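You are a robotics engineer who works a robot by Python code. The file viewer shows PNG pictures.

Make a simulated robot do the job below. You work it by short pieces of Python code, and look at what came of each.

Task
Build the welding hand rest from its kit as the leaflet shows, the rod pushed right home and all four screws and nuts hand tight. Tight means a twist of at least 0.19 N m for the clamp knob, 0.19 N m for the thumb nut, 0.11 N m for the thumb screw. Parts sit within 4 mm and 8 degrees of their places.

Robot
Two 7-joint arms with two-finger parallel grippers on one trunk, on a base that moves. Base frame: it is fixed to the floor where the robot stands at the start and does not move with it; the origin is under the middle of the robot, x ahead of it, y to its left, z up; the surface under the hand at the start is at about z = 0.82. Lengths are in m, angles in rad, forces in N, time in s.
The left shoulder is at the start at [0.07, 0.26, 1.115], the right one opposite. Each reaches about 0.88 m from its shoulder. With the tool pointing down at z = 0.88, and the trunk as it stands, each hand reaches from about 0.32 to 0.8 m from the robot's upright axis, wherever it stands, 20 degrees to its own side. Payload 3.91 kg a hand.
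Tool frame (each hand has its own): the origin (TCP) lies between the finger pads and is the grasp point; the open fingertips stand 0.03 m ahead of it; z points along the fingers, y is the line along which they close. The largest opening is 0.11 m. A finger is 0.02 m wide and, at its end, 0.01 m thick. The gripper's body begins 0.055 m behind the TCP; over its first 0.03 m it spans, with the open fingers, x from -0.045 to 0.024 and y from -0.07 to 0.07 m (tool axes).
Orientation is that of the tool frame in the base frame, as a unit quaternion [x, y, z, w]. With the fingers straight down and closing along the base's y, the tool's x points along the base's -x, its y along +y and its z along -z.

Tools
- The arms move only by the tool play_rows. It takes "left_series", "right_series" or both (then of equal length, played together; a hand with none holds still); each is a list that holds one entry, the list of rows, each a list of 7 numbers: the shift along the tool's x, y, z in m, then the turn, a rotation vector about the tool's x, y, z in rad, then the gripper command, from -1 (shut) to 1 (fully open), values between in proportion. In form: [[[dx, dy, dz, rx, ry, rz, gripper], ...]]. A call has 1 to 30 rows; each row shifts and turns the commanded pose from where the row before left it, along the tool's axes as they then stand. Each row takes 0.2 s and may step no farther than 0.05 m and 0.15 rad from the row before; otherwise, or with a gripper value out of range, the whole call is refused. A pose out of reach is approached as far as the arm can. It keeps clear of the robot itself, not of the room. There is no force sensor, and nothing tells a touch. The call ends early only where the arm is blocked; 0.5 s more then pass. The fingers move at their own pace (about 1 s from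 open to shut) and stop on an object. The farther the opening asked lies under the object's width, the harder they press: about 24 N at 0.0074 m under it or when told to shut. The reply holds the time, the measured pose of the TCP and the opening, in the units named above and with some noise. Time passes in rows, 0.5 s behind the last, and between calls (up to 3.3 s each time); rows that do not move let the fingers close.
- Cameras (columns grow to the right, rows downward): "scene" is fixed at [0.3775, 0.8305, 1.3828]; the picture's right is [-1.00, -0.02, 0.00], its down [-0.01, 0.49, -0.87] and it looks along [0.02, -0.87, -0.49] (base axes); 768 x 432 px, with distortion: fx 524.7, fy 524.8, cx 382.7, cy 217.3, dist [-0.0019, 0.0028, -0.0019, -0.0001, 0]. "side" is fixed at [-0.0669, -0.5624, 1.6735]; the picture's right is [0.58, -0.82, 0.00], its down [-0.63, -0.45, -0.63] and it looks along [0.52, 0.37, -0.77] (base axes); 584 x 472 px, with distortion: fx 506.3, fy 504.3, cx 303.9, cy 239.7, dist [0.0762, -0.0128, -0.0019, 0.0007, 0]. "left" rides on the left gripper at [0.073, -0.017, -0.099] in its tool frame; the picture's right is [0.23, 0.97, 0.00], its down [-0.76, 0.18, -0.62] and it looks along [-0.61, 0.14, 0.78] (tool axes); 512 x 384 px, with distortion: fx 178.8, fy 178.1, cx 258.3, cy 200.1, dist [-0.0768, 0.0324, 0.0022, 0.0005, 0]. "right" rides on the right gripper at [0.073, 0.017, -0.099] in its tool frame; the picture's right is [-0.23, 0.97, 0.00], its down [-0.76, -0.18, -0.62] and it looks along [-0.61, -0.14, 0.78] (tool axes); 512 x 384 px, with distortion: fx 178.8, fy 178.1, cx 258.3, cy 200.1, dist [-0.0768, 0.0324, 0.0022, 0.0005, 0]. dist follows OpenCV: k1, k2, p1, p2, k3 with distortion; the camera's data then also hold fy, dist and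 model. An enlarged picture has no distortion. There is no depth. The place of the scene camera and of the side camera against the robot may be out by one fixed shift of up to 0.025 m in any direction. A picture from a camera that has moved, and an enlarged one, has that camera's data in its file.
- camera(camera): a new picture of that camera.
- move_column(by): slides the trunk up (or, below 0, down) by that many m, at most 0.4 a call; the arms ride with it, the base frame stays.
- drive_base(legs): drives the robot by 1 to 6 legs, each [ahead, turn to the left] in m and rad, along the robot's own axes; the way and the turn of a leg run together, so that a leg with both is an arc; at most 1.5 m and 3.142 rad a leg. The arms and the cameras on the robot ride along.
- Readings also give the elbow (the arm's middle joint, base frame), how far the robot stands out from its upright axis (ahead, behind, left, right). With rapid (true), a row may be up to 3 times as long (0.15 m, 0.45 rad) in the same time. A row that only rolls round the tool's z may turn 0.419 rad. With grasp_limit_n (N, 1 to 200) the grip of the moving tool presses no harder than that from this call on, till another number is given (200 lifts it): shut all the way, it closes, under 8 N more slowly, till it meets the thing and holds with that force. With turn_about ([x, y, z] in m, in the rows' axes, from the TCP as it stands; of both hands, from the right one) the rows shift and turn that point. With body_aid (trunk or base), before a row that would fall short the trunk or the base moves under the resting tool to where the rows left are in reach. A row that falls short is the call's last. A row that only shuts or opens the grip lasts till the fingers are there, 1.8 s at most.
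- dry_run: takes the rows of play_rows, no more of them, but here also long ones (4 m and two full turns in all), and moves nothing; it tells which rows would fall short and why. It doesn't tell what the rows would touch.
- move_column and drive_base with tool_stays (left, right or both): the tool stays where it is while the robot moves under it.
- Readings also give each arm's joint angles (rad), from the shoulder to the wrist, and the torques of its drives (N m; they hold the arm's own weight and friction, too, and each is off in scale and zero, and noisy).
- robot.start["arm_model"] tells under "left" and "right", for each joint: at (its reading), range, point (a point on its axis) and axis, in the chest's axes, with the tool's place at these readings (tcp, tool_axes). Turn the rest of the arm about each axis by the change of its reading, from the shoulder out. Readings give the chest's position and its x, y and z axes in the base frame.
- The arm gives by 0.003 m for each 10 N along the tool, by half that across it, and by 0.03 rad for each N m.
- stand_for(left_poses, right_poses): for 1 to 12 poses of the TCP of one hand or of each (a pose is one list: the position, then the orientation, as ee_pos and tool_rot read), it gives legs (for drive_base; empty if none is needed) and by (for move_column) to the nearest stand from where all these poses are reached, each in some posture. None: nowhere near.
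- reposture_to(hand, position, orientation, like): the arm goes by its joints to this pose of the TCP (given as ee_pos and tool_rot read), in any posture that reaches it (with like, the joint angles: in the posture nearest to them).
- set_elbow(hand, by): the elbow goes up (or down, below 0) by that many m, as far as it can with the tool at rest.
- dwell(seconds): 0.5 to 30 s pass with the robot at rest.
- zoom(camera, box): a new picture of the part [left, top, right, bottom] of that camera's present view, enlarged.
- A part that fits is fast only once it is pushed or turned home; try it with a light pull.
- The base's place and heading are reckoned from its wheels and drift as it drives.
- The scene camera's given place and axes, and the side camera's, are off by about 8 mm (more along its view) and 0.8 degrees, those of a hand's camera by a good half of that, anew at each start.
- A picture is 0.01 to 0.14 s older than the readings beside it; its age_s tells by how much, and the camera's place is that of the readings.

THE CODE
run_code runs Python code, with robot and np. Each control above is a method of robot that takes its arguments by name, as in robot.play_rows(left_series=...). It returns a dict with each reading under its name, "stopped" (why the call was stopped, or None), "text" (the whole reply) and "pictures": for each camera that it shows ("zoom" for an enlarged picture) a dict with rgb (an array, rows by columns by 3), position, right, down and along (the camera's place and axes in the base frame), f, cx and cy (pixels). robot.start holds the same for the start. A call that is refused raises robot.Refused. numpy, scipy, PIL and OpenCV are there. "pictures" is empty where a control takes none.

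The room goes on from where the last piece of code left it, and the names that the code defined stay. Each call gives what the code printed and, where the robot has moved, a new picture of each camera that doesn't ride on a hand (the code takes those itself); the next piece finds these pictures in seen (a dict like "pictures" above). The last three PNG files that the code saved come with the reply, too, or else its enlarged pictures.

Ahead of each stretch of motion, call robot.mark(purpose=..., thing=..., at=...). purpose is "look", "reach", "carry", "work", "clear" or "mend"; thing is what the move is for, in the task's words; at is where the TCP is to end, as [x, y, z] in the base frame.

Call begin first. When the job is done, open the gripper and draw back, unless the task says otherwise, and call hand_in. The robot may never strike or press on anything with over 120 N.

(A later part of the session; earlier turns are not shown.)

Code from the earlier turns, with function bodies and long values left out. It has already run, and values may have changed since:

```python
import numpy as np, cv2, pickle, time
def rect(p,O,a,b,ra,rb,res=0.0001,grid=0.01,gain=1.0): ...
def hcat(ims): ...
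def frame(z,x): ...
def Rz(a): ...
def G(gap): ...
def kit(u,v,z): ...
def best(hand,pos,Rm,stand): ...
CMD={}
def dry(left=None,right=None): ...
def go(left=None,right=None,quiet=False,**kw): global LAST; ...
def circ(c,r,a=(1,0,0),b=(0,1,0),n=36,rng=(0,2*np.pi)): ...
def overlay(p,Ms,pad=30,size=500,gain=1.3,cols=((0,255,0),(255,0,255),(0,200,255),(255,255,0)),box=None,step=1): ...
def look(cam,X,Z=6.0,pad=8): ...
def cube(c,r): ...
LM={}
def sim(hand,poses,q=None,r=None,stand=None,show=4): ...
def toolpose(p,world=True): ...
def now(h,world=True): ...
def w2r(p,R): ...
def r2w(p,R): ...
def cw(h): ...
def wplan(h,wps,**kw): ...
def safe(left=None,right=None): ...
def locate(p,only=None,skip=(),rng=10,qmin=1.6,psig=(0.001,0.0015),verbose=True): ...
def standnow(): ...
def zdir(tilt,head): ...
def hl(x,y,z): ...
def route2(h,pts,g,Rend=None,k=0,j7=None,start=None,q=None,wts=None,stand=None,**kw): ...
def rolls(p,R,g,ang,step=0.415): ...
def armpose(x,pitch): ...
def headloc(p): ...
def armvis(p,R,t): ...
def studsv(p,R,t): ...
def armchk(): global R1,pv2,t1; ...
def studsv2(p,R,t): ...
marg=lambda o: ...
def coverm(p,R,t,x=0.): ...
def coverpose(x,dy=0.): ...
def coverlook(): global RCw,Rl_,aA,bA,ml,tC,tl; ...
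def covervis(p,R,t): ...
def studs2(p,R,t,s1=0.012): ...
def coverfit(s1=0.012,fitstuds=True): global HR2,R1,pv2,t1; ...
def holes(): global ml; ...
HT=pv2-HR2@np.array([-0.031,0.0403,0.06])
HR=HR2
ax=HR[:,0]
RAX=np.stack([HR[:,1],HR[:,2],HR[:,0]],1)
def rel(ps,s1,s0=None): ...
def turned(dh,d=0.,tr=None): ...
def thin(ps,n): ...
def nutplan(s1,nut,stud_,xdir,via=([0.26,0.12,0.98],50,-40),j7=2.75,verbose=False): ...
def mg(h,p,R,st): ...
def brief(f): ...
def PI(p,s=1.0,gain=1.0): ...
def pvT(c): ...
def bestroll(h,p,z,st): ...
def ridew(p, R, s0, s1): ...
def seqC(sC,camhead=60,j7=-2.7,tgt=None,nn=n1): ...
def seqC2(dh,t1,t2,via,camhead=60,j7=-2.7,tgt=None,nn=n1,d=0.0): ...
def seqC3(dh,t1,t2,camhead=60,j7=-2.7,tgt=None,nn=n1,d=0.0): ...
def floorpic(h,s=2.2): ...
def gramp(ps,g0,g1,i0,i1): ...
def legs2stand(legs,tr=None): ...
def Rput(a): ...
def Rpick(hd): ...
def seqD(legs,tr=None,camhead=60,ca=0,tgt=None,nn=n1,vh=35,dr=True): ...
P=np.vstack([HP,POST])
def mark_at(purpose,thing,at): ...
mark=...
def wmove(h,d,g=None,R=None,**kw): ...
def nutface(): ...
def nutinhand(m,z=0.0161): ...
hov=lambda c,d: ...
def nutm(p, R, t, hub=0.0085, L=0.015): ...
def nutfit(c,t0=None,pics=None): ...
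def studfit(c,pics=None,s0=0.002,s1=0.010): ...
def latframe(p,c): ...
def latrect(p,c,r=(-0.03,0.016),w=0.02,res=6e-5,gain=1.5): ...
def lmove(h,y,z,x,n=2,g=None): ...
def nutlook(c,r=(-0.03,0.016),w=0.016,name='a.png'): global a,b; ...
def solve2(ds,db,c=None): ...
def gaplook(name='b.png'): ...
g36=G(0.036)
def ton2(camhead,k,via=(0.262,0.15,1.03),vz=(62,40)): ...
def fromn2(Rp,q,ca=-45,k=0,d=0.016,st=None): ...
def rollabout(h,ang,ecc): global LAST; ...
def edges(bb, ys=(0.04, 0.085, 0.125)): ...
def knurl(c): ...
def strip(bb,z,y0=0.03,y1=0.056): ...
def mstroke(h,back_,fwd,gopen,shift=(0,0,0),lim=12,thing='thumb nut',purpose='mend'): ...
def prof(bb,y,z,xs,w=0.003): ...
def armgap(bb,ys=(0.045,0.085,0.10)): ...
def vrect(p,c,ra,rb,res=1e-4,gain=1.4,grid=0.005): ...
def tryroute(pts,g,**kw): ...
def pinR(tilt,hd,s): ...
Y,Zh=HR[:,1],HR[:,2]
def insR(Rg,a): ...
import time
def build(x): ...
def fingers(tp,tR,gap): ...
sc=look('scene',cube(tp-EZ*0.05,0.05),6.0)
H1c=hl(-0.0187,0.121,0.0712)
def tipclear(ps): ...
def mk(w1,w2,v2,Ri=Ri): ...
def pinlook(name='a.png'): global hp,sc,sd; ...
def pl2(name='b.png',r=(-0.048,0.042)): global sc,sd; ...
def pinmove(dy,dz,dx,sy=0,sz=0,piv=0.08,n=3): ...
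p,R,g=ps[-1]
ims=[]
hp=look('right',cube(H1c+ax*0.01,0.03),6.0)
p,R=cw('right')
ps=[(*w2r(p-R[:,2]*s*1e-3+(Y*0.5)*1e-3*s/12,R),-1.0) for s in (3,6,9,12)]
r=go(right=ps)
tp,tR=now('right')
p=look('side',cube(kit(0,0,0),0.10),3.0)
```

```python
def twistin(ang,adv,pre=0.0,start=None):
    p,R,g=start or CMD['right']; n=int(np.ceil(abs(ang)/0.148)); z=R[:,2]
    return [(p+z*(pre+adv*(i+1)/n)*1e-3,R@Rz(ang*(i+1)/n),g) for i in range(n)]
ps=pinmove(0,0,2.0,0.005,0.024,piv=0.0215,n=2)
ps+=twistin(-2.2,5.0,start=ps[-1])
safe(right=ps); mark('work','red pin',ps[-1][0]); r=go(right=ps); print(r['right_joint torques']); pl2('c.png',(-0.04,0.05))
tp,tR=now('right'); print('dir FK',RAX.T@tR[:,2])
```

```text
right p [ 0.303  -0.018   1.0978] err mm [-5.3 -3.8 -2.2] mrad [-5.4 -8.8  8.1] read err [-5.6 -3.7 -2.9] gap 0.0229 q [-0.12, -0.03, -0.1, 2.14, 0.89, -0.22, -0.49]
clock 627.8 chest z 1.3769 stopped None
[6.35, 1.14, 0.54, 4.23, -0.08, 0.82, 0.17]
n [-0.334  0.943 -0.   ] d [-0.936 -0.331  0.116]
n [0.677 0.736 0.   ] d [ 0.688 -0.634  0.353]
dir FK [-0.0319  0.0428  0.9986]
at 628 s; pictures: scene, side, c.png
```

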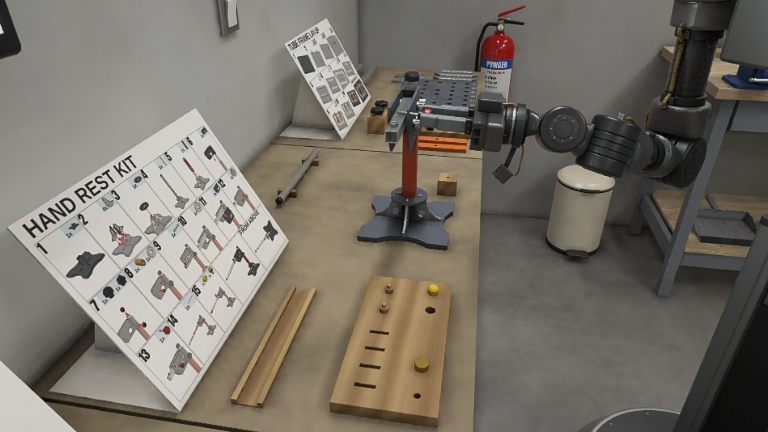

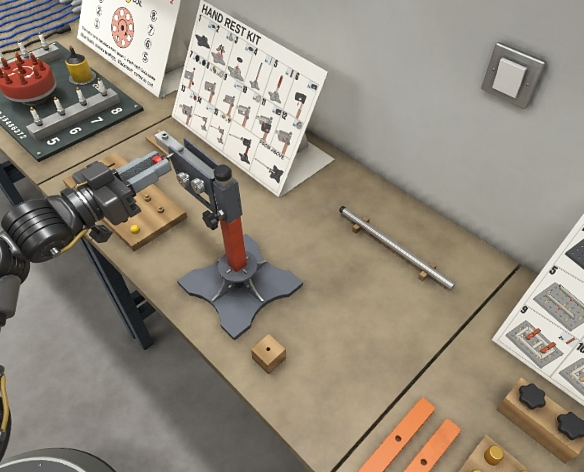

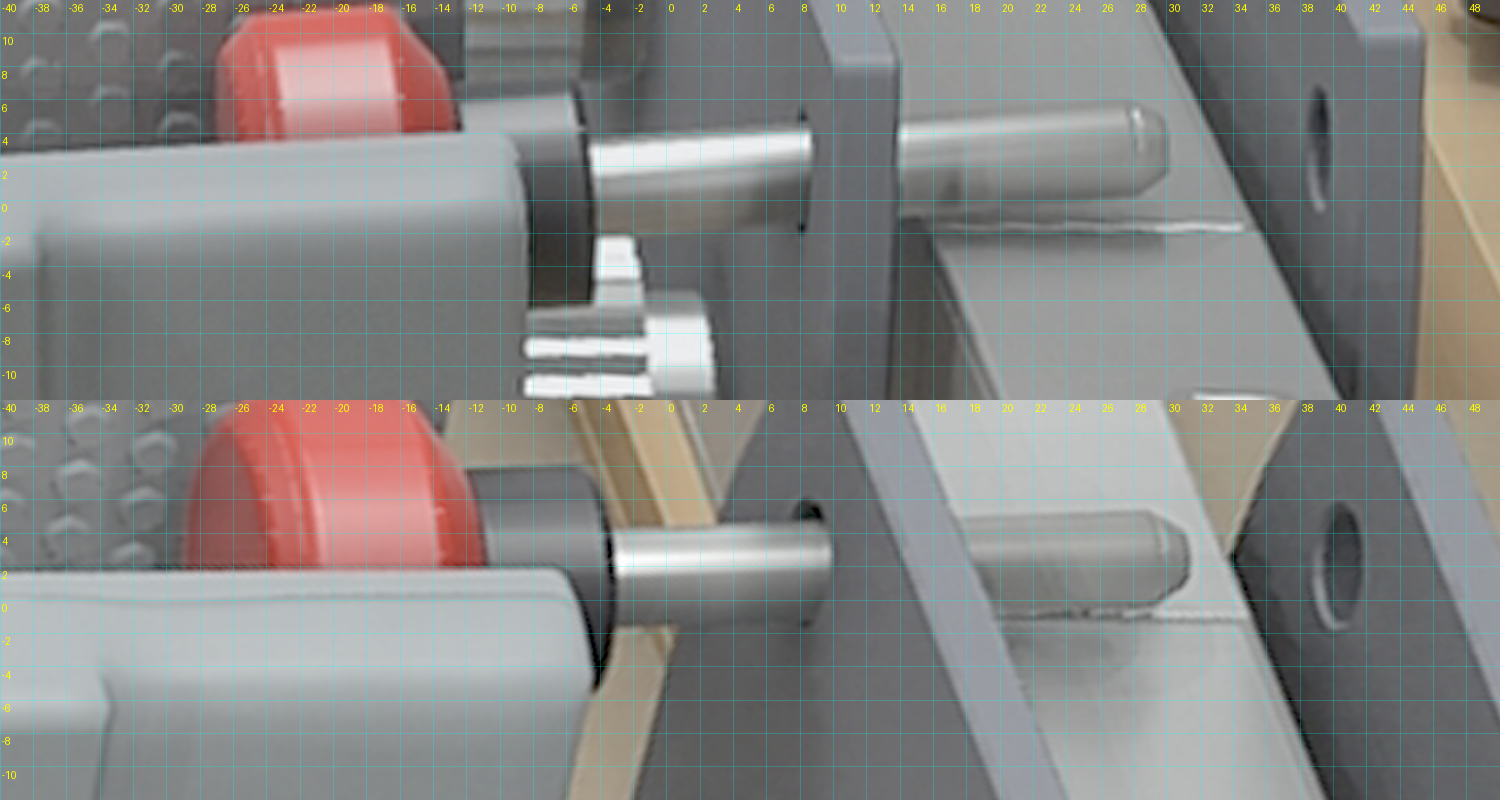

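```python
ps=pinmove(0.3,2.6,-4.5,0.003,-0.035,piv=0.0215,n=4)
safe(right=ps); mark('mend','red pin',ps[-1][0]); r=go(right=ps); print(r['right_joint torques']); pl2('a.png',(-0.04,0.05))
tp,tR=now('right'); print('dir FK',RAX.T@tR[:,2])
```

```text
right p [ 0.3019 -0.0174  1.0988] err mm [-2.1 -4.6 -4.6] mrad [-2.6 -6.1  3.7] read err [-4.3 -4.6 -3.9] gap 0.0229 q [-0.12, -0.05, -0.1, 2.17, 0.9, -0.27, -0.54]
clock 628.9 chest z 1.376 stopped None
[8.15, -0.02, -0.49, 6.16, -0.56, 1.77, 0.09]
n [-0.334  0.943 -0.   ] d [-0.936 -0.331  0.116]
n [0.677 0.736 0.   ] d [ 0.688 -0.634  0.353]
dir FK [-0.0334  0.0045  0.9994]
at 629 s; pictures: scene, side, a.png
```

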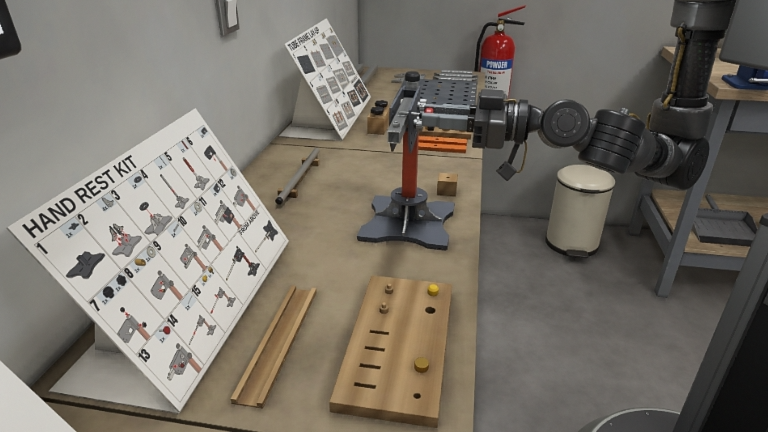

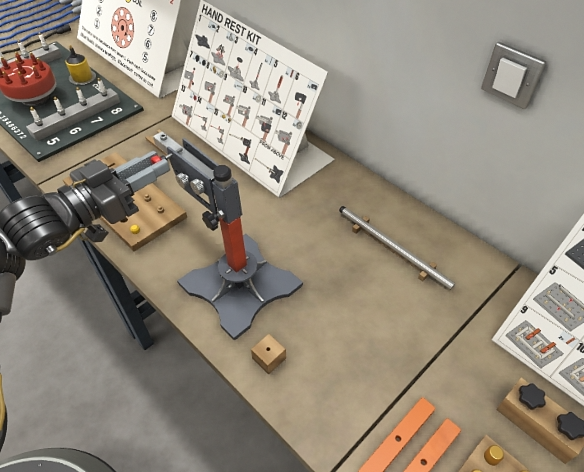

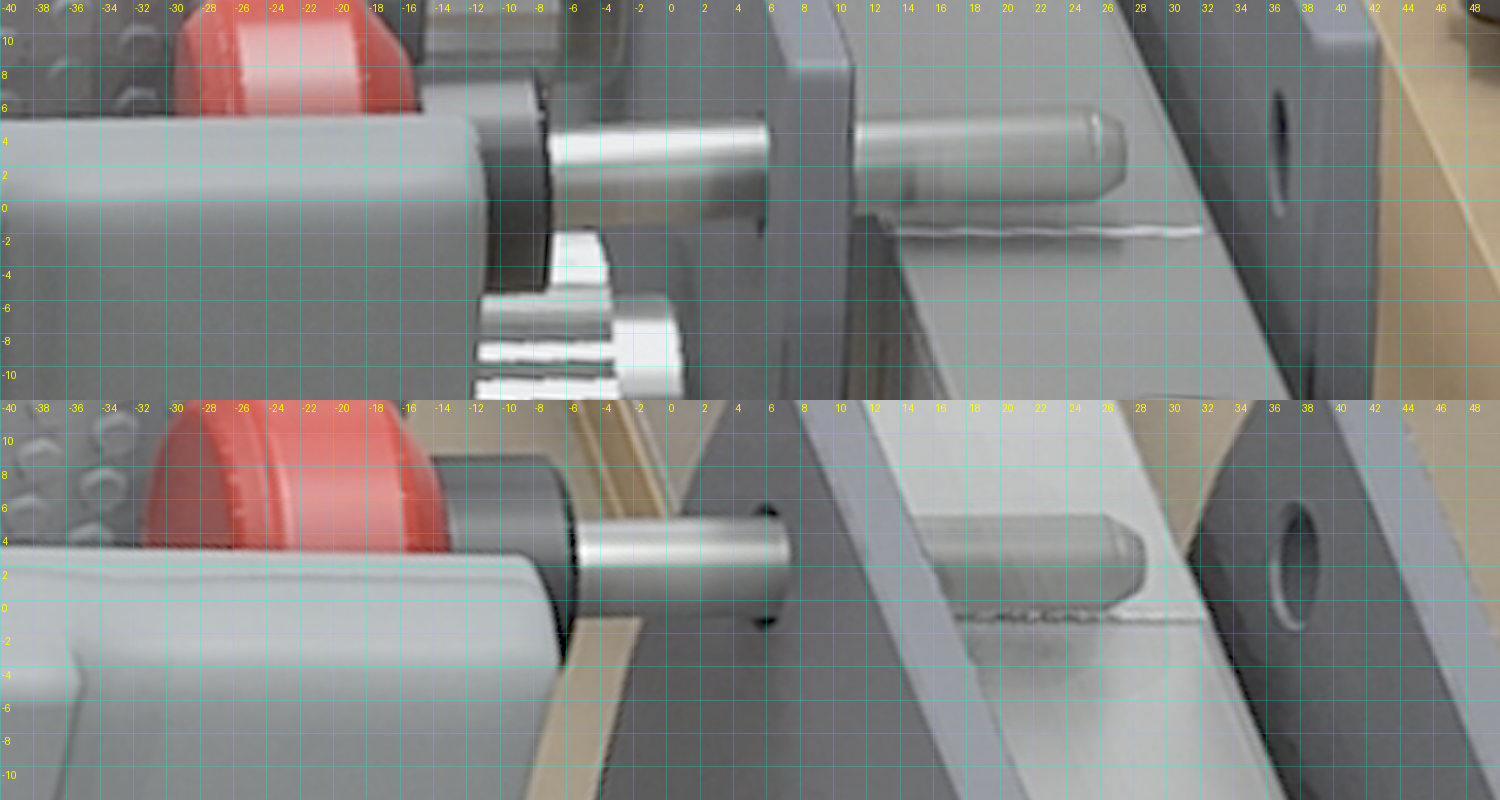

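```python
HIST=[(sc,sd)]
ps=pinmove(0,-0.5,2.5,0.0,0.02,piv=0.0215,n=2)
ps+=rolls(ps[-1][0],ps[-1][1],-1.0,np.pi)
safe(right=ps); mark('work','red pin',ps[-1][0]); r=go(right=ps); print(r['right_joint torques']); pl2('c.png',(-0.04,0.05)); HIST.append((sc,sd))
tp,tR=now('right'); print('dir FK',RAX.T@tR[:,2])
```

```text
right p [ 0.3031 -0.018   1.0988] err mm [-3.3 -4.6 -3.7] mrad [-0.1 -6.7  9.2] read err [-3.6 -5.5 -2.8] gap 0.0229 q [-0.13, -0.16, 0.04, 2.16, 0.72, -0.23, 2.61]
clock 631.4 chest z 1.3763 stopped None
[8.13, -0.73, -0.28, 5.5, -0.15, 1.48, 0.13]
n [-0.334  0.943 -0.   ] d [-0.936 -0.331  0.116]
n [0.677 0.736 0.   ] d [ 0.688 -0.634  0.353]
dir FK [-0.0279  0.0246  0.9993]
at 631 s; pictures: scene, side, c.png
```

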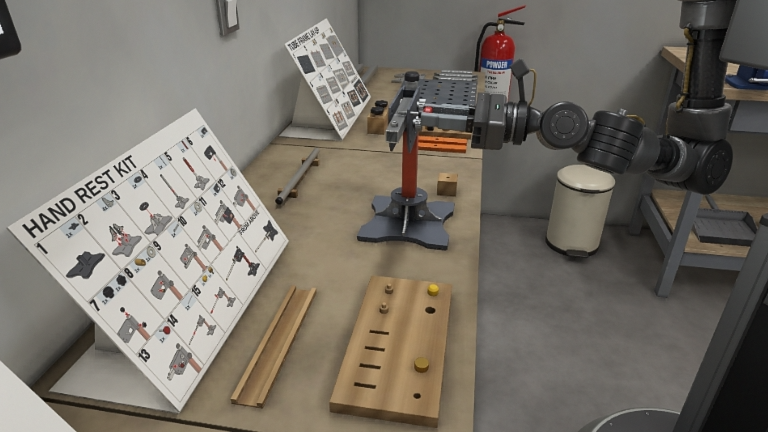

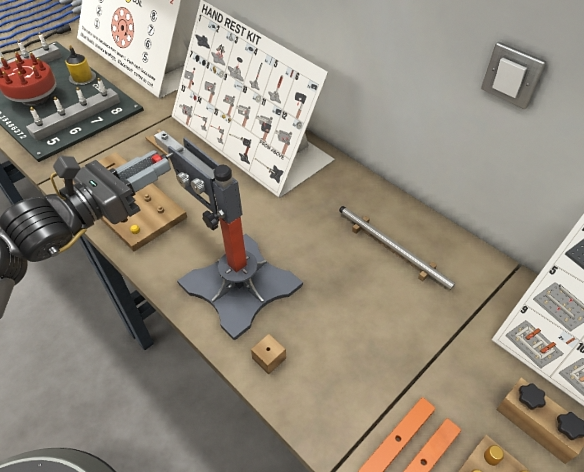

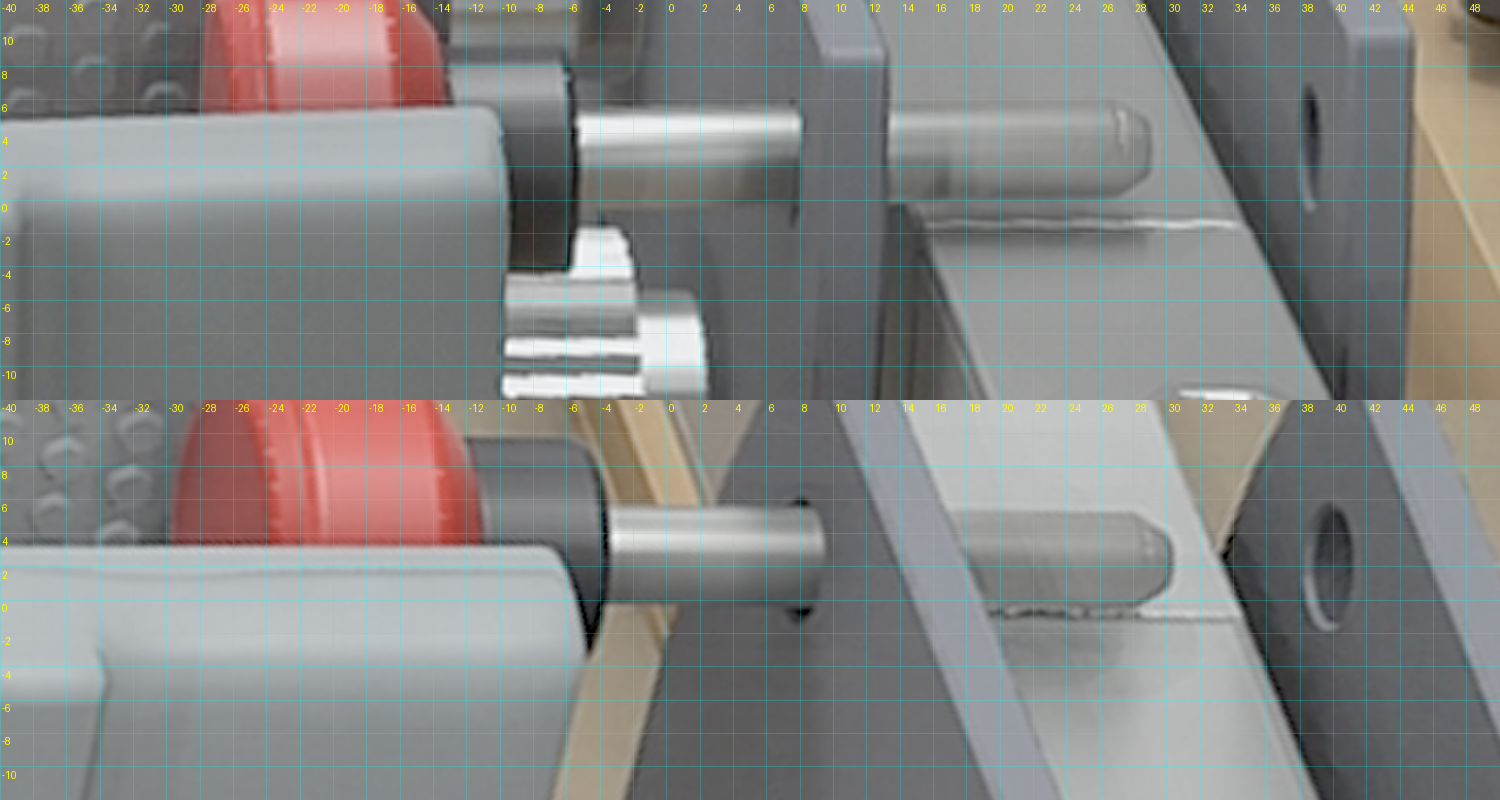

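```python
p0,R0=cw('right'); print(p0)
PC=hl(-0.0175+0.005,0.121,0.091)   # TCP for the pinch (head now sits ~5 mm farther)
g90=G(0.092)
rng=np.random.default_rng(2); out=[]; t0=time.time()
back=p0-R0[:,2]*0.03
for it in range(400):
    side_=rng.choice([1,-1]); tilt=rng.choice([0,15]) if side_<0 else rng.choice([0,15,25])
    zg=zdir(tilt,80.5); Rg=frame(zg,Y*side_); pe=hl(-0.0125,0.121,0.062)-zg*0.029
    top=pe-zg*0.05
    mid=np.array([rng.uniform(0.24,0.32),rng.uniform(-0.08,0.06),rng.uniform(1.13,1.2)])
    mt,mh=rng.uniform(45,85),rng.uniform(10,70); k=rng.choice([0,-1])
    try: ps=route2('right',[(back,R0[:,2],0.02),(mid,zdir(mt,mh),0.05),(top,zg,0.02),(pe,zg,0)],g90,Rend=Rg,k=k,wts=[0.001,0.5,0.5,0.001],wmax=0.145)
    except Exception as e: continue
    if len(ps)>36: continue
    o=sim('right',ps,show=0); ms=np.abs(np.diff(o[:,:7],axis=0)).max()
    if o[:,7].max()<1 and ms<0.45: out.append((len(ps),side_,tilt,k,mid,mt,mh,ms,marg(o),o[-1,:7],ps,o))
    if time.time()-t0>90: break
out.sort(key=lambda x:x[0]); print(it,len(out))
for x in out[:12]: print(x[:4],np.round(x[4],3),np.round(x[5:9],2),np.round(x[9],2),dry(right=x[10][:30])[:90])
for s_ in (1,-1):
  for tilt in (0,15,25):
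    zg=zdir(tilt,80.5); print(s_,tilt,best('right',*w2r(hl(-0.0125,0.121,0.062)-zg*0.029,frame(zg,Y*s_)),standnow()))
```

```text
[0.3047 0.0018 1.1025]
233 24
(33, np.int64(-1), np.int64(15), np.int64(-1)) [0.263 0.056 1.154] [71.85 53.99  0.3   0.01] [ 1.46  1.21 -1.42  1.79 -1.37  0.04  1.32] every row is in reach
(33, np.int64(-1), np.int64(15), np.int64(-1)) [0.268 0.01  1.145] [82.6  47.06  0.13  0.13] [-0.96  2.05  0.63  1.85 -0.87  0.2   1.45] every row is in reach
(33, np.int64(-1), np.int64(15), np.int64(-1)) [0.268 0.001 1.159] [75.22 62.95  0.14  0.09] [-1.03  2.02  0.76  1.84 -0.95  0.18  1.42] every row is in reach
(33, np.int64(-1), np.int64(15), np.int64(-1)) [0.266 0.049 1.157] [74.19 58.26  0.13  0.09] [-0.81  2.22  0.26  1.87 -0.56  0.25  1.54] every row is in reach
(33, np.int64(-1), np.int64(15), np.int64(-1)) [0.31 0.05 1.15] [78.34 67.9   0.31  0.  ] [ 1.46  1.21 -1.42  1.79 -1.37  0.04  1.32] every row is in reach
(34, np.int64(-1), np.int64(15), np.int64(-1)) [ 0.317 -0.072  1.145] [67.52 56.24  0.16  0.  ] [-1.15  1.98  0.95  1.83 -1.05  0.15  1.4 ] every row is in reach
(34, np.int64(-1), np.int64(15), np.int64(-1)) [0.315 0.007 1.195] [65.61 38.49  0.24  0.05] [-0.77  2.44 -0.07  1.88 -0.18  0.29  1.66] every row is in reach
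(34, np.int64(-1), np.int64(15), np.int64(-1)) [0.278 0.041 1.132] [63.31 32.1   0.24  0.  ] [ 1.47  1.21 -1.43  1.79 -1.37  0.04  1.32] every row is in reach
(34, np.int64(-1), np.int64(15), np.int64(-1)) [0.292 0.003 1.155] [65.54 39.44  0.28  0.06] [-0.92  2.08  0.55  1.85 -0.81  0.21  1.46] every row is in reach
(34, np.int64(-1), np.int64(15), np.int64(-1)) [0.276 0.037 1.145] [62.52 35.25  0.24  0.  ] [ 1.47  1.21 -1.43  1.79 -1.37  0.04  1.32] every row is in reach
(34, np.int64(-1), np.int64(15), np.int64(-1)) [0.317 0.047 1.138] [64.74 62.37  0.25  0.01] [ 1.47  1.21 -1.44  1.79 -1.36  0.04  1.32] every row is in reach
(34, np.int64(-1), np.int64(15), np.int64(-1)) [0.304 0.056 1.159] [82.47 42.75  0.32  0.  ] [ 1.46  1.21 -1.42  1.79 -1.37  0.04  1.32] every row is in reach
1 0 (np.float64(0.25856486269600243), array([ 2.0291,  0.932 , -2.3071,  1.7556, -1.1709,  0.1985, -1.6431]), array([ 0.2341, -0.2202,  1.4658]))
1 15 (np.float64(0.3964438228941056), array([ 1.9687,  1.1712, -2.1517,  1.8291, -1.0696,  0.1437, -1.7516]), array([ 0.2052, -0.2949,  1.4271]))
1 25 (np.float64(0.5084629175078795), array([ 1.8834,  1.3083, -2.0514,  1.8551, -0.9576,  0.1517, -1.8389]), array([ 0.1805, -0.3333,  1.4012]))
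-1 0 (np.float64(0.2543772056505422), array([ 1.9961,  0.9475, -2.2457,  1.7499, -1.2117,  0.1834,  1.487 ]), array([ 0.2348, -0.2233,  1.4581]))
-1 15 (np.float64(0.39885516413784905), array([ 1.9719,  1.1704, -2.1567,  1.8294, -1.0672,  0.1445,  1.3907]), array([ 0.2052, -0.2948,  1.4276]))
-1 25 (np.float64(0.4889784750403994), array([ 1.8407,  1.3133, -1.9941,  1.8533, -0.9771,  0.1467,  1.2973]), array([ 0.1803, -0.334 ,  1.3972]))
at 631 s; pictures: scene, side
```

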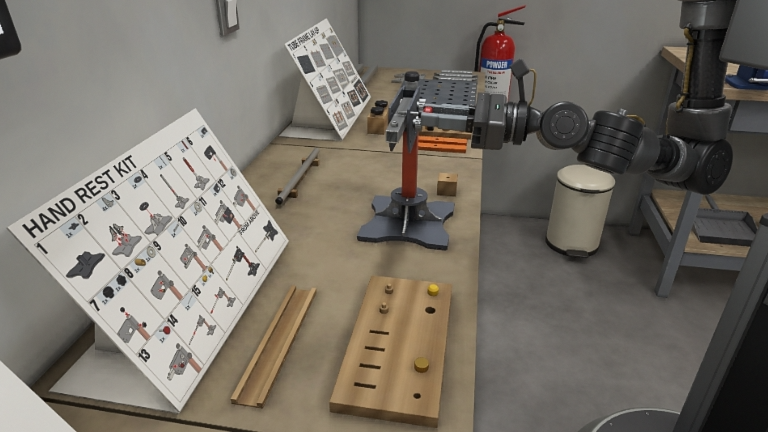

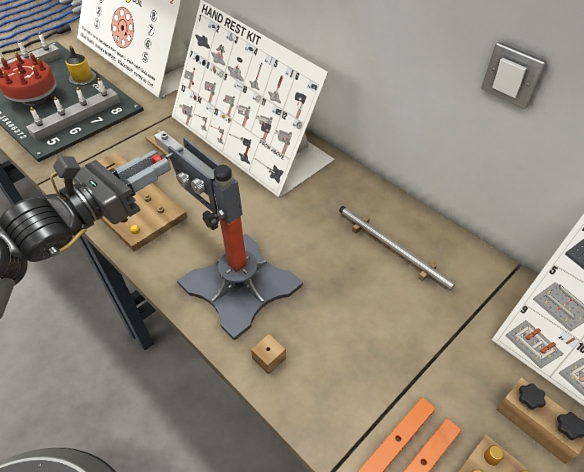

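```python
from scipy.spatial import cKDTree
def handpts(gap,h='right'):
    pts=[]
    for s in (1,-1):
        for z in np.arange(-0.055,0.0301,0.007):
            for x in (-0.01,0,0.01):
                for y in (gap/2,gap/2+(0.01 if z>0 else 0.015)): pts.append((x,s*y,z))
    for x in (-0.045,-0.022,0,0.024):
        for y in np.arange(-0.07,0.0701,0.014):
            for z in (-0.055,-0.07,-0.085): pts.append((x,y,z))
    cy=0.017 if h=='right' else -0.017
    for d in np.array([[a,b,c] for a in(-1,0,1) for b in(-1,0,1) for c in(-1,0,1)]): pts.append(np.array([0.08,cy,-0.106])+d*0.02)
    return np.array(pts)
def cylpts(c0,c1,r,n=10,m=12):
    a=(c1-c0)/np.linalg.norm(c1-c0); u=np.cross(a,[0.3,0.5,0.8]); u/=np.linalg.norm(u); v=np.cross(a,u)
    return np.array([c0+(c1-c0)*t+rr*(u*np.cos(q)+v*np.sin(q)) for t in np.linspace(0,1,n) for q in np.arange(m)*2*np.pi/m for rr in (r,)]+[c0,c1])
EXTRA=np.vstack([cylpts(hl(-0.047,0.121,0.073),hl(-0.036,0.121,0.073),0.012,3),cylpts(hl(-0.036,0.121,0.073),hl(-0.013,0.121,0.073),0.007,4),cylpts(hl(-0.032,0.0852,0.0435),hl(-0.018,0.0852,0.0435),0.0125,3),cylpts(hl(-0.032,0.0403,0.06),hl(-0.018,0.0403,0.06),0.0125,3),cylpts(hl(-0.045,0,0.0178),hl(-0.03,0,0.0178),0.0165,3),cylpts(hl(0.004,0.03,0.06),hl(0.008,0.19,0.06),0.014,20),cylpts(hl(0,0,0.08),hl(0,0,0.12),0.018,5)])
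print((HR.T@(P-HT).T).T.min(0),(HR.T@(P-HT).T).T.max(0),len(P))
def hclear(ps,obs,h='right',gap=None):
    T=cKDTree(obs); d=[]
    for p,R,g in ps:
        pw,Rw=r2w(p,R); d.append(T.query(handpts(gap or (g+1)*0.055,h)@Rw.T+pw)[0].min())
    return np.round(np.array(d)*1000)
OBS=np.vstack([P,EXTRA])
zg=zdir(10,80.5); Rg=frame(zg,-Y); pe=hl(-0.0135,0.121,0.062)-zg*0.029-np.array([-0.001,-0.0055,-0.0035]); top=pe-zg*0.05
back=p0-R0[:,2]*0.035
for mid,mt,mh in [((0.268,0.01,1.15),80,47),((0.275,0.01,1.16),75,55),((0.28,0.02,1.165),70,50)]:
    ps=route2('right',[(back,R0[:,2],0.015),(np.array(mid),zdir(mt,mh),0.05),(top,zg,0.01),(pe-zg*0.032,zg,0)],g36,Rend=Rg,k=-1,wts=[0.001,0.5,0.5,0.001],wmax=0.147)
    ps=gramp([(p,R,g36) for p,R,g in ps],g36,g90,len(ps)-14,len(ps)-6)
    o=sim('right',ps,show=0)
    print(len(ps),o[:,7].max().round(1),np.round(o[-1,:7],2),hclear(ps,OBS),dry(right=ps[:30])[:80])
```

```text
[-0.0449 -0.0166 -0.1963] [0.016  0.1903 0.104 ] 248
33 0.0 [-0.86  2.15  0.59  1.85 -0.95  0.27  1.51] [ 1. 17. 16. 15. 14. 16. 18. 22. 26. 26. 27. 27. 27. 26. 27. 25. 22. 19. 17. 11.  4.  7. 12. 18. 23. 22. 20. 23. 25. 29. 32. 24. 17.] every row is in reach
33 0.0 [-0.88  2.13  0.64  1.84 -0.99  0.26  1.5 ] [ 1. 17. 15. 13. 13. 14. 18. 22. 26. 27. 28. 29. 29. 29. 30. 30. 28. 24. 22. 17.  9.  9. 14. 19. 24. 23. 20. 23. 26. 29. 32. 24. 17.] every row is in reach
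33 0.0 [-0.82  2.17  0.51  1.85 -0.89  0.28  1.52] [ 1. 17. 15. 13. 13. 14. 19. 24. 27. 28. 29. 30. 30. 31. 33. 34. 32. 29. 26. 19. 14. 12. 17. 22. 26. 25. 22. 25. 27. 30. 32. 24. 17.] every row is in reach
at 631 s; pictures: scene, side
```

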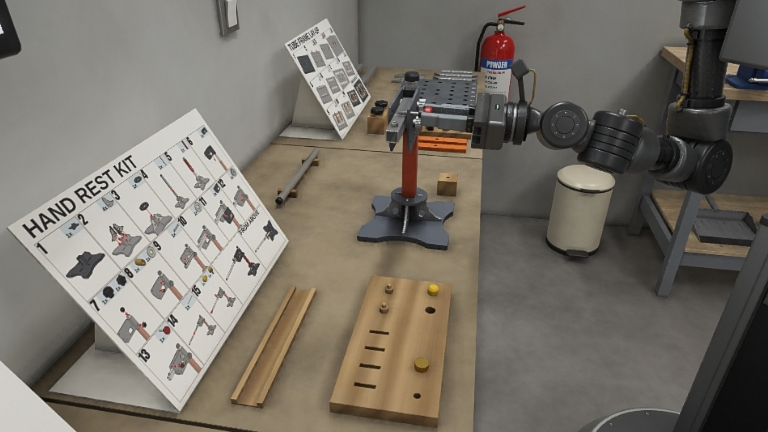

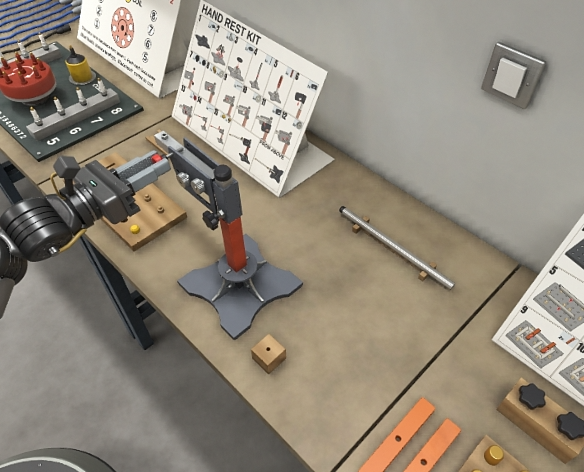

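```python
pc,Rc,_=CMD['right']
p1=p0-R0[:,2]*0.002
pre=[(*w2r(p1,R0),-1.0),(*w2r(p1,R0),g36)]
top=pe-zg*0.068
ps=route2('right',[(back-R0[:,2]*0.003,R0[:,2],0.012),(np.array((0.28,0.025,1.185)),zdir(70,50),0.05),(top,zg,0.01),(pe-zg*0.033,zg,0)],g36,Rend=Rg,k=-1,wts=[0.001,0.5,0.5,0.001],wmax=0.147,start=(p1,R0,g36))
ps=gramp([(p,R,g36) for p,R,g in ps],g36,g90,len(ps)-14,len(ps)-6)
ps=pre+ps
e_=np.array([-0.002,-0.005,-0.0035])
print(len(ps),hclear([(p+e_,R,g) for p,R,g in ps],OBS))
o=sim('right',ps,show=0); print(o[:,7].max(),np.round(o[-1],2))
safe(right=ps)
mark('clear','red pin',ps[4][0]); 
n1=4
r=go(right=ps[:n1]); print(r['right_finger_gap']); pl2('a.png',(-0.04,0.05)); REST=ps[n1:]
```

```text
36 [ 2.  4.  5. 21. 19. 17. 16. 18. 22. 28. 29. 31. 33. 35. 36. 38. 41. 45. 45. 44. 41. 37. 31. 28. 30. 34. 39. 40. 37. 37. 40. 42. 44. 38. 23. 17.]
1.2380074965675882e-05 [-0.86  2.14  0.59  1.85 -0.95  0.27  1.51  0.    0.21 -0.26  1.5 ]
right p [ 0.2658 -0.0091  1.1007] err mm [-3.8 -4.2 -2.6] mrad [-0.3 -2.5  8. ] read err [-4.  -5.2 -2. ] gap 0.0355 q [-0.21, -0.16, -0.07, 2.24, 0.78, -0.2, 2.54]
clock 632.9 chest z 1.3763 stopped None
0.0355
n [-0.334  0.943 -0.   ] d [-0.936 -0.331  0.116]
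n [0.677 0.736 0.   ] d [ 0.688 -0.634  0.353]
at 633 s; pictures: scene, side, a.png
```

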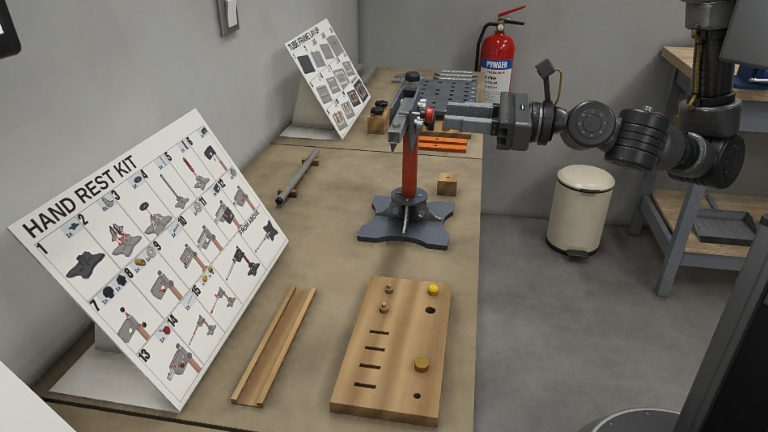

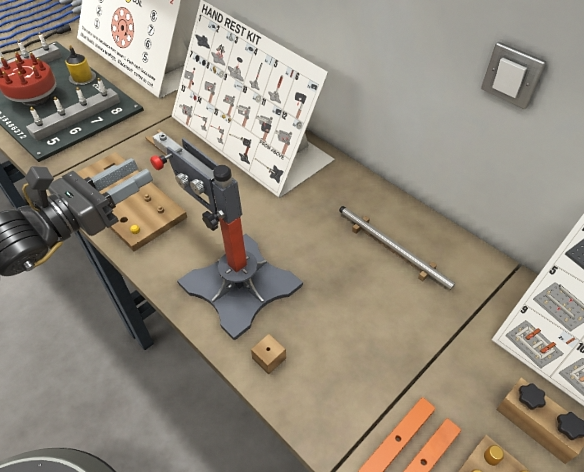

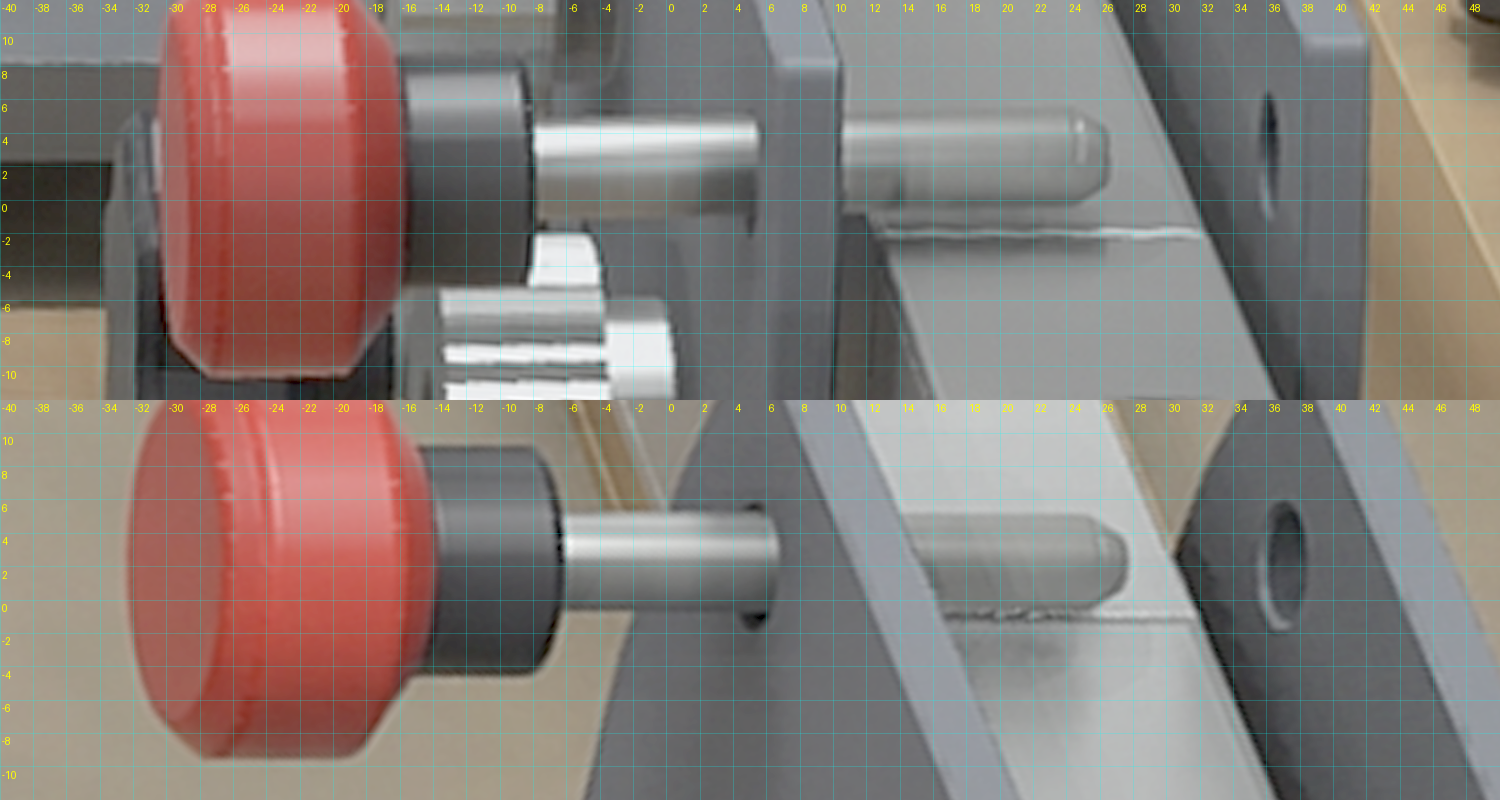

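```python
safe(right=REST); mark('reach','red pin',REST[-1][0]); r=go(right=REST); print(r['right_elbow'])
def pinchlook(name='c.png'):
    global sc,sd,hp
    c=hl(-0.013,0.121,0.08)
    sc=look('scene',cube(c,0.06),6.0); hp=look('right',cube(c,0.05),3.0)
    i1=rect(sc,hl(0,0.121,0),ax,Zh,(-0.075,0.055),(0.04,0.135),res=1.3e-4,grid=0.005,gain=1.6)
    hcat([i1,PI(hp,730/hp['rgb'].shape[0],1.2)]).save(name)
    tp,tR=toolpose(hp); print('tip centre (x,y,z)',HR.T@(tp+tR[:,2]*0.029-HT)*1000)
pinchlook()
```

```text
right p [ 0.3448 -0.0392  1.1482] err mm [-2.9 -4.8 -4.7] mrad [ 1.8 -2.9  5.7] read err [-3.9 -4.4 -2.2] gap 0.0919 q [-0.86, 2.12, 0.6, 1.87, -0.97, 0.25, 1.49]
clock 640.6 chest z 1.3784 stopped None
[0.2045, -0.2668, 1.4972]
tip centre (x,y,z) [-15.4403 115.2612  93.2441]
at 641 s; pictures: scene, side, c.png
```

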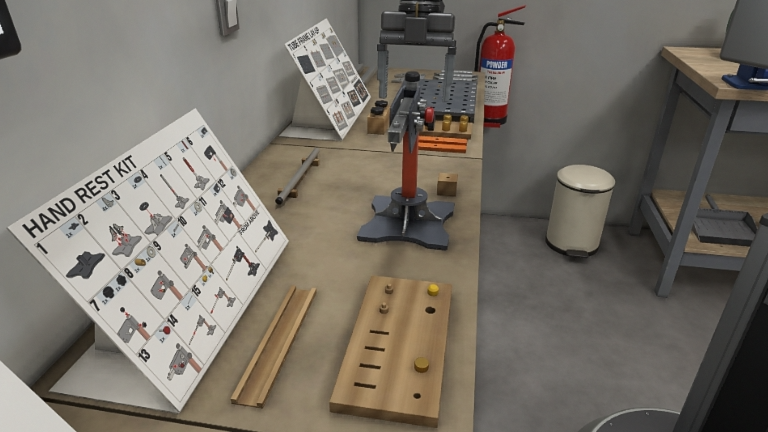

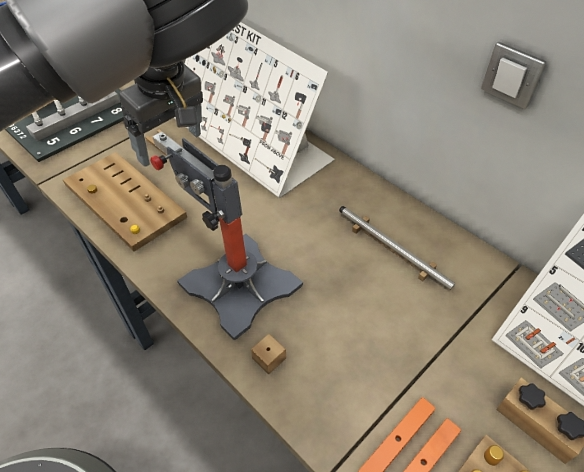

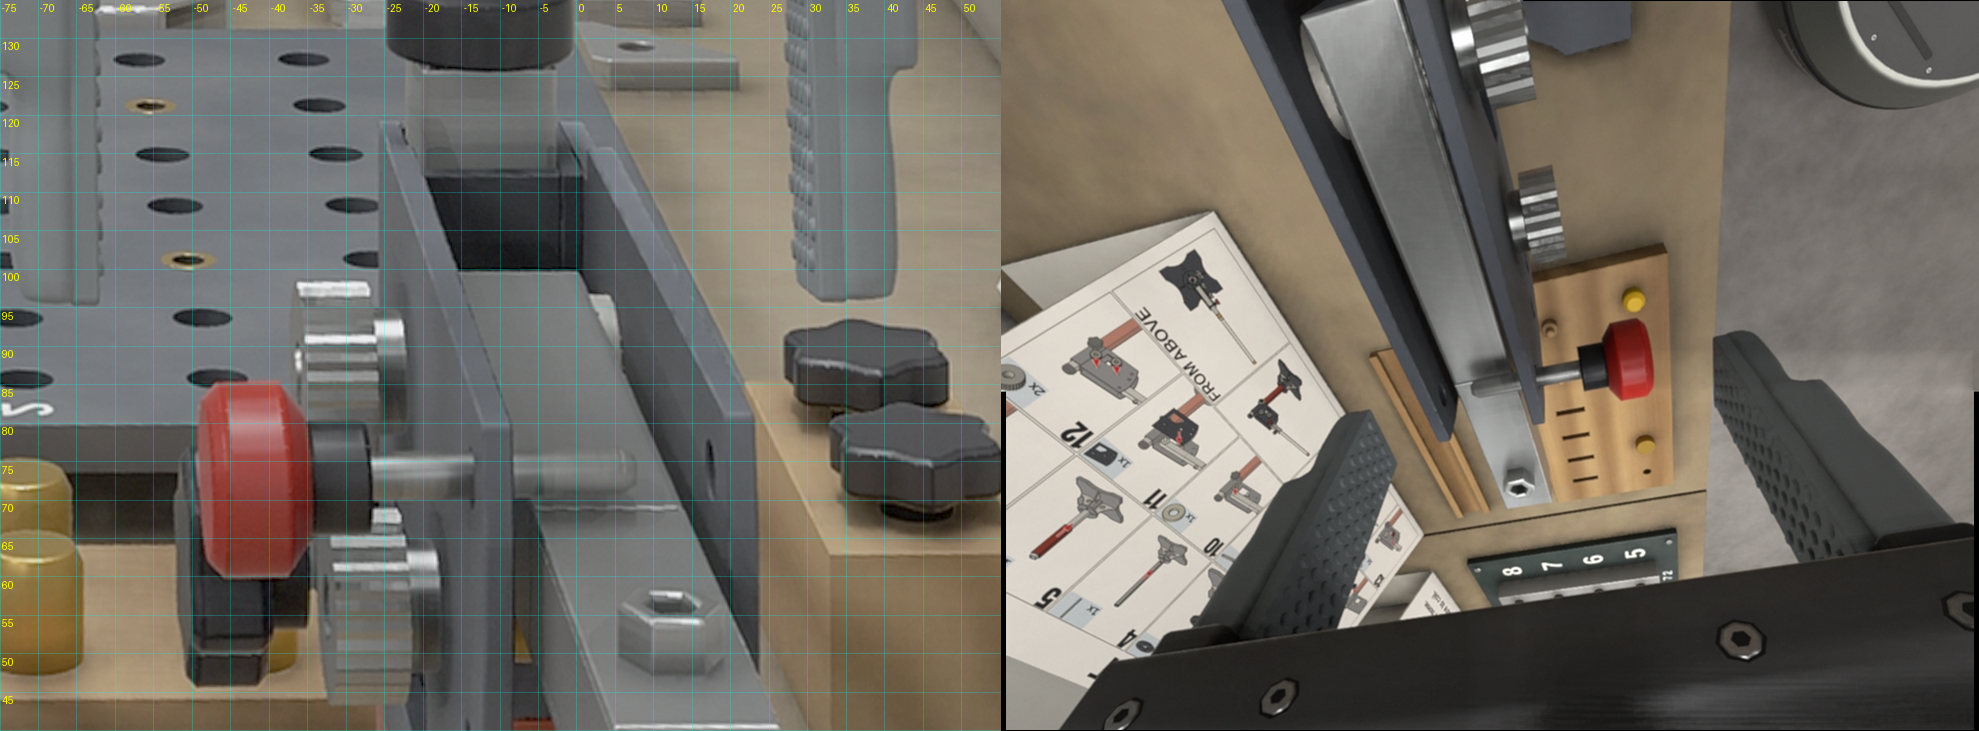

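```python
p,R=cw('right')
ps=wplan('right',[(p+ax*0.0026+zg*0.012,R,G(0.086),0.004),(p+ax*0.0026+zg*0.032+Y*0.0005,R,G(0.084),0)],vmax=0.014)
safe(right=ps); mark('reach','red pin',ps[-1][0]); r=go(right=ps); pinchlook('a.png')
```

```text
right p [ 0.3474 -0.0319  1.1184] err mm [-4. -3. -3.] mrad [ 0.6 -3.2  5.9] read err [-3.1 -3.7 -2.8] gap 0.0839 q [-0.96, 2.13, 0.62, 1.84, -0.92, 0.21, 1.49]
clock 641.6 chest z 1.3787 stopped None
tip centre (x,y,z) [-14.0937 123.2496  63.5432]
at 642 s; pictures: scene, side, a.png
```

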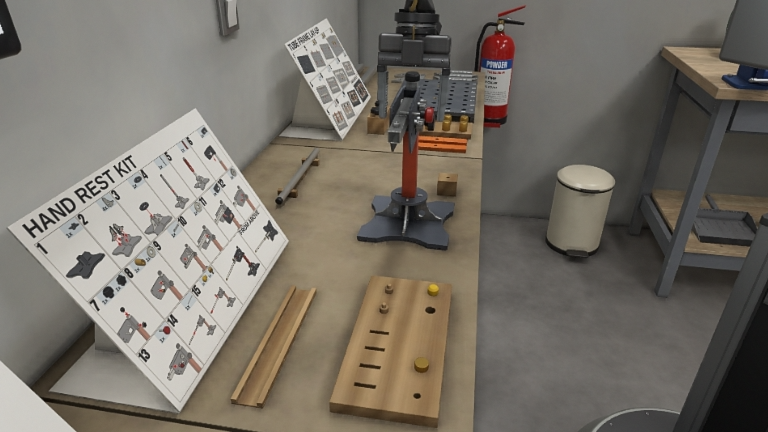

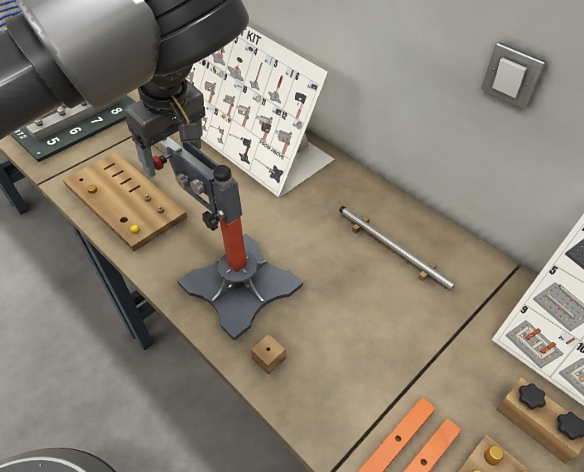

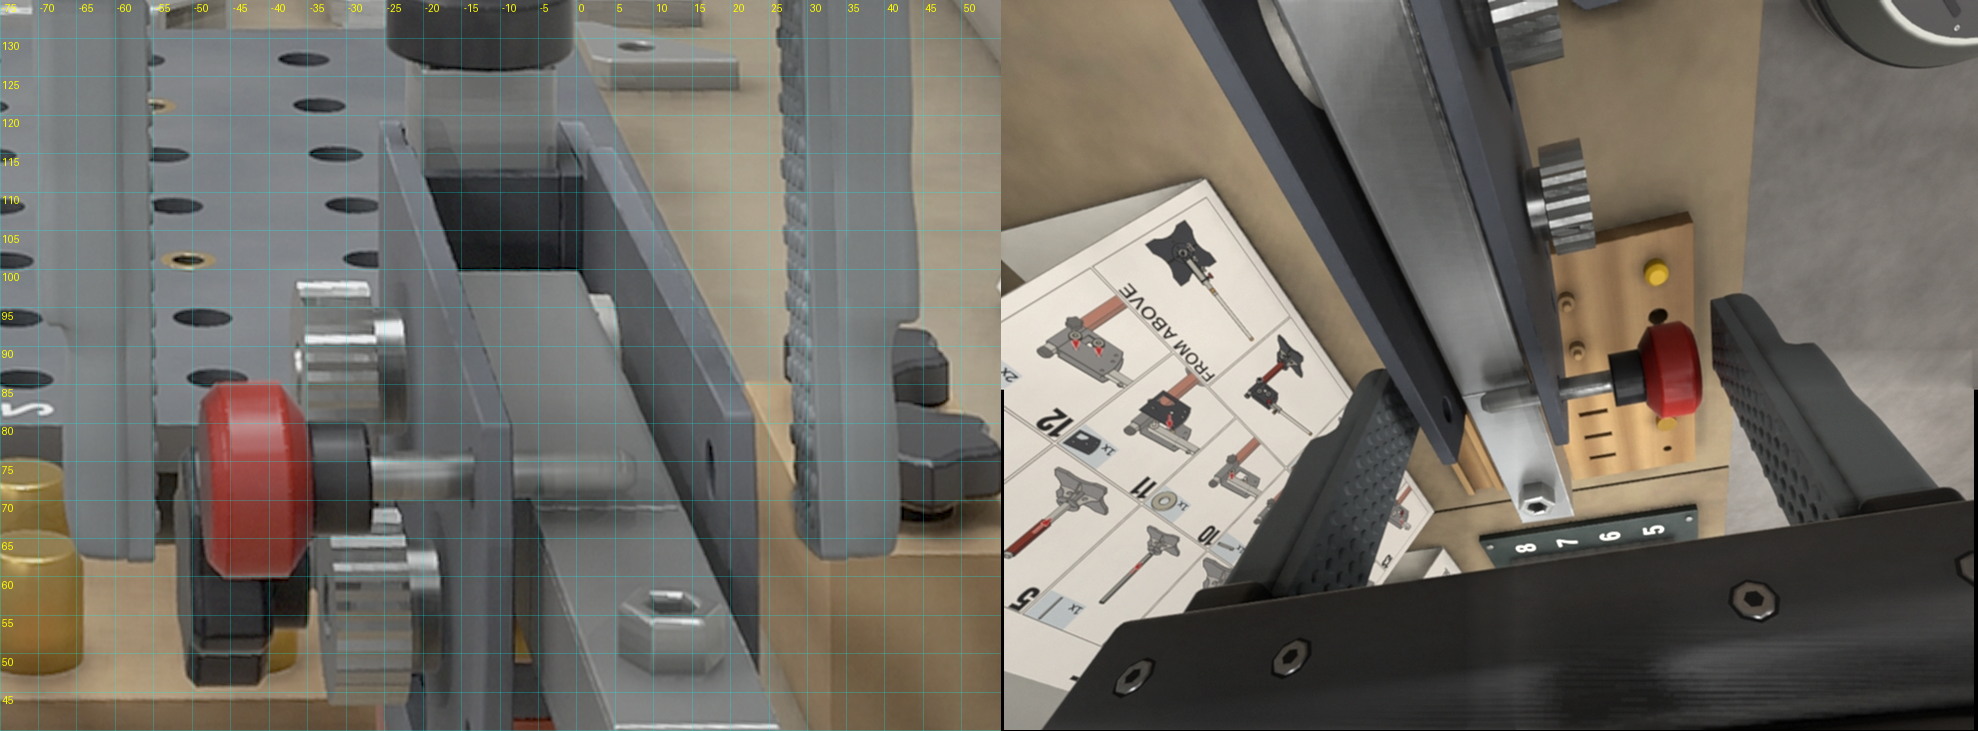

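```python
p,R=cw('right')
ps=[(*w2r(p+ax*s*1e-3-Y*0.001,R),G(gp*1e-3)) for s,gp in ((0,76),(0.3,71),(0.6,67),(1.2,63),(1.8,59),(2.4,55),(3,51),(3,47))]+[(*w2r(p+ax*0.003-Y*0.001,R),-1.0)]
safe(right=ps); mark('work','red pin',ps[-1][0]); r=go(right=ps,grasp_limit_n=200); pinchlook('c.png')
```

```text
right p [ 0.3508 -0.0348  1.1191] err mm [-3.3 -4.4 -2.3] mrad [ 0.6 -9.   5.2] read err [-1.7 -4.9 -2.9] gap 0.0557 q [-0.96, 2.13, 0.62, 1.83, -0.91, 0.2, 1.48]
clock 659.0 chest z 1.3787 stopped None
tip centre (x,y,z) [-10.0094 121.0303  64.2327]
at 660 s; pictures: scene, side, c.png
```

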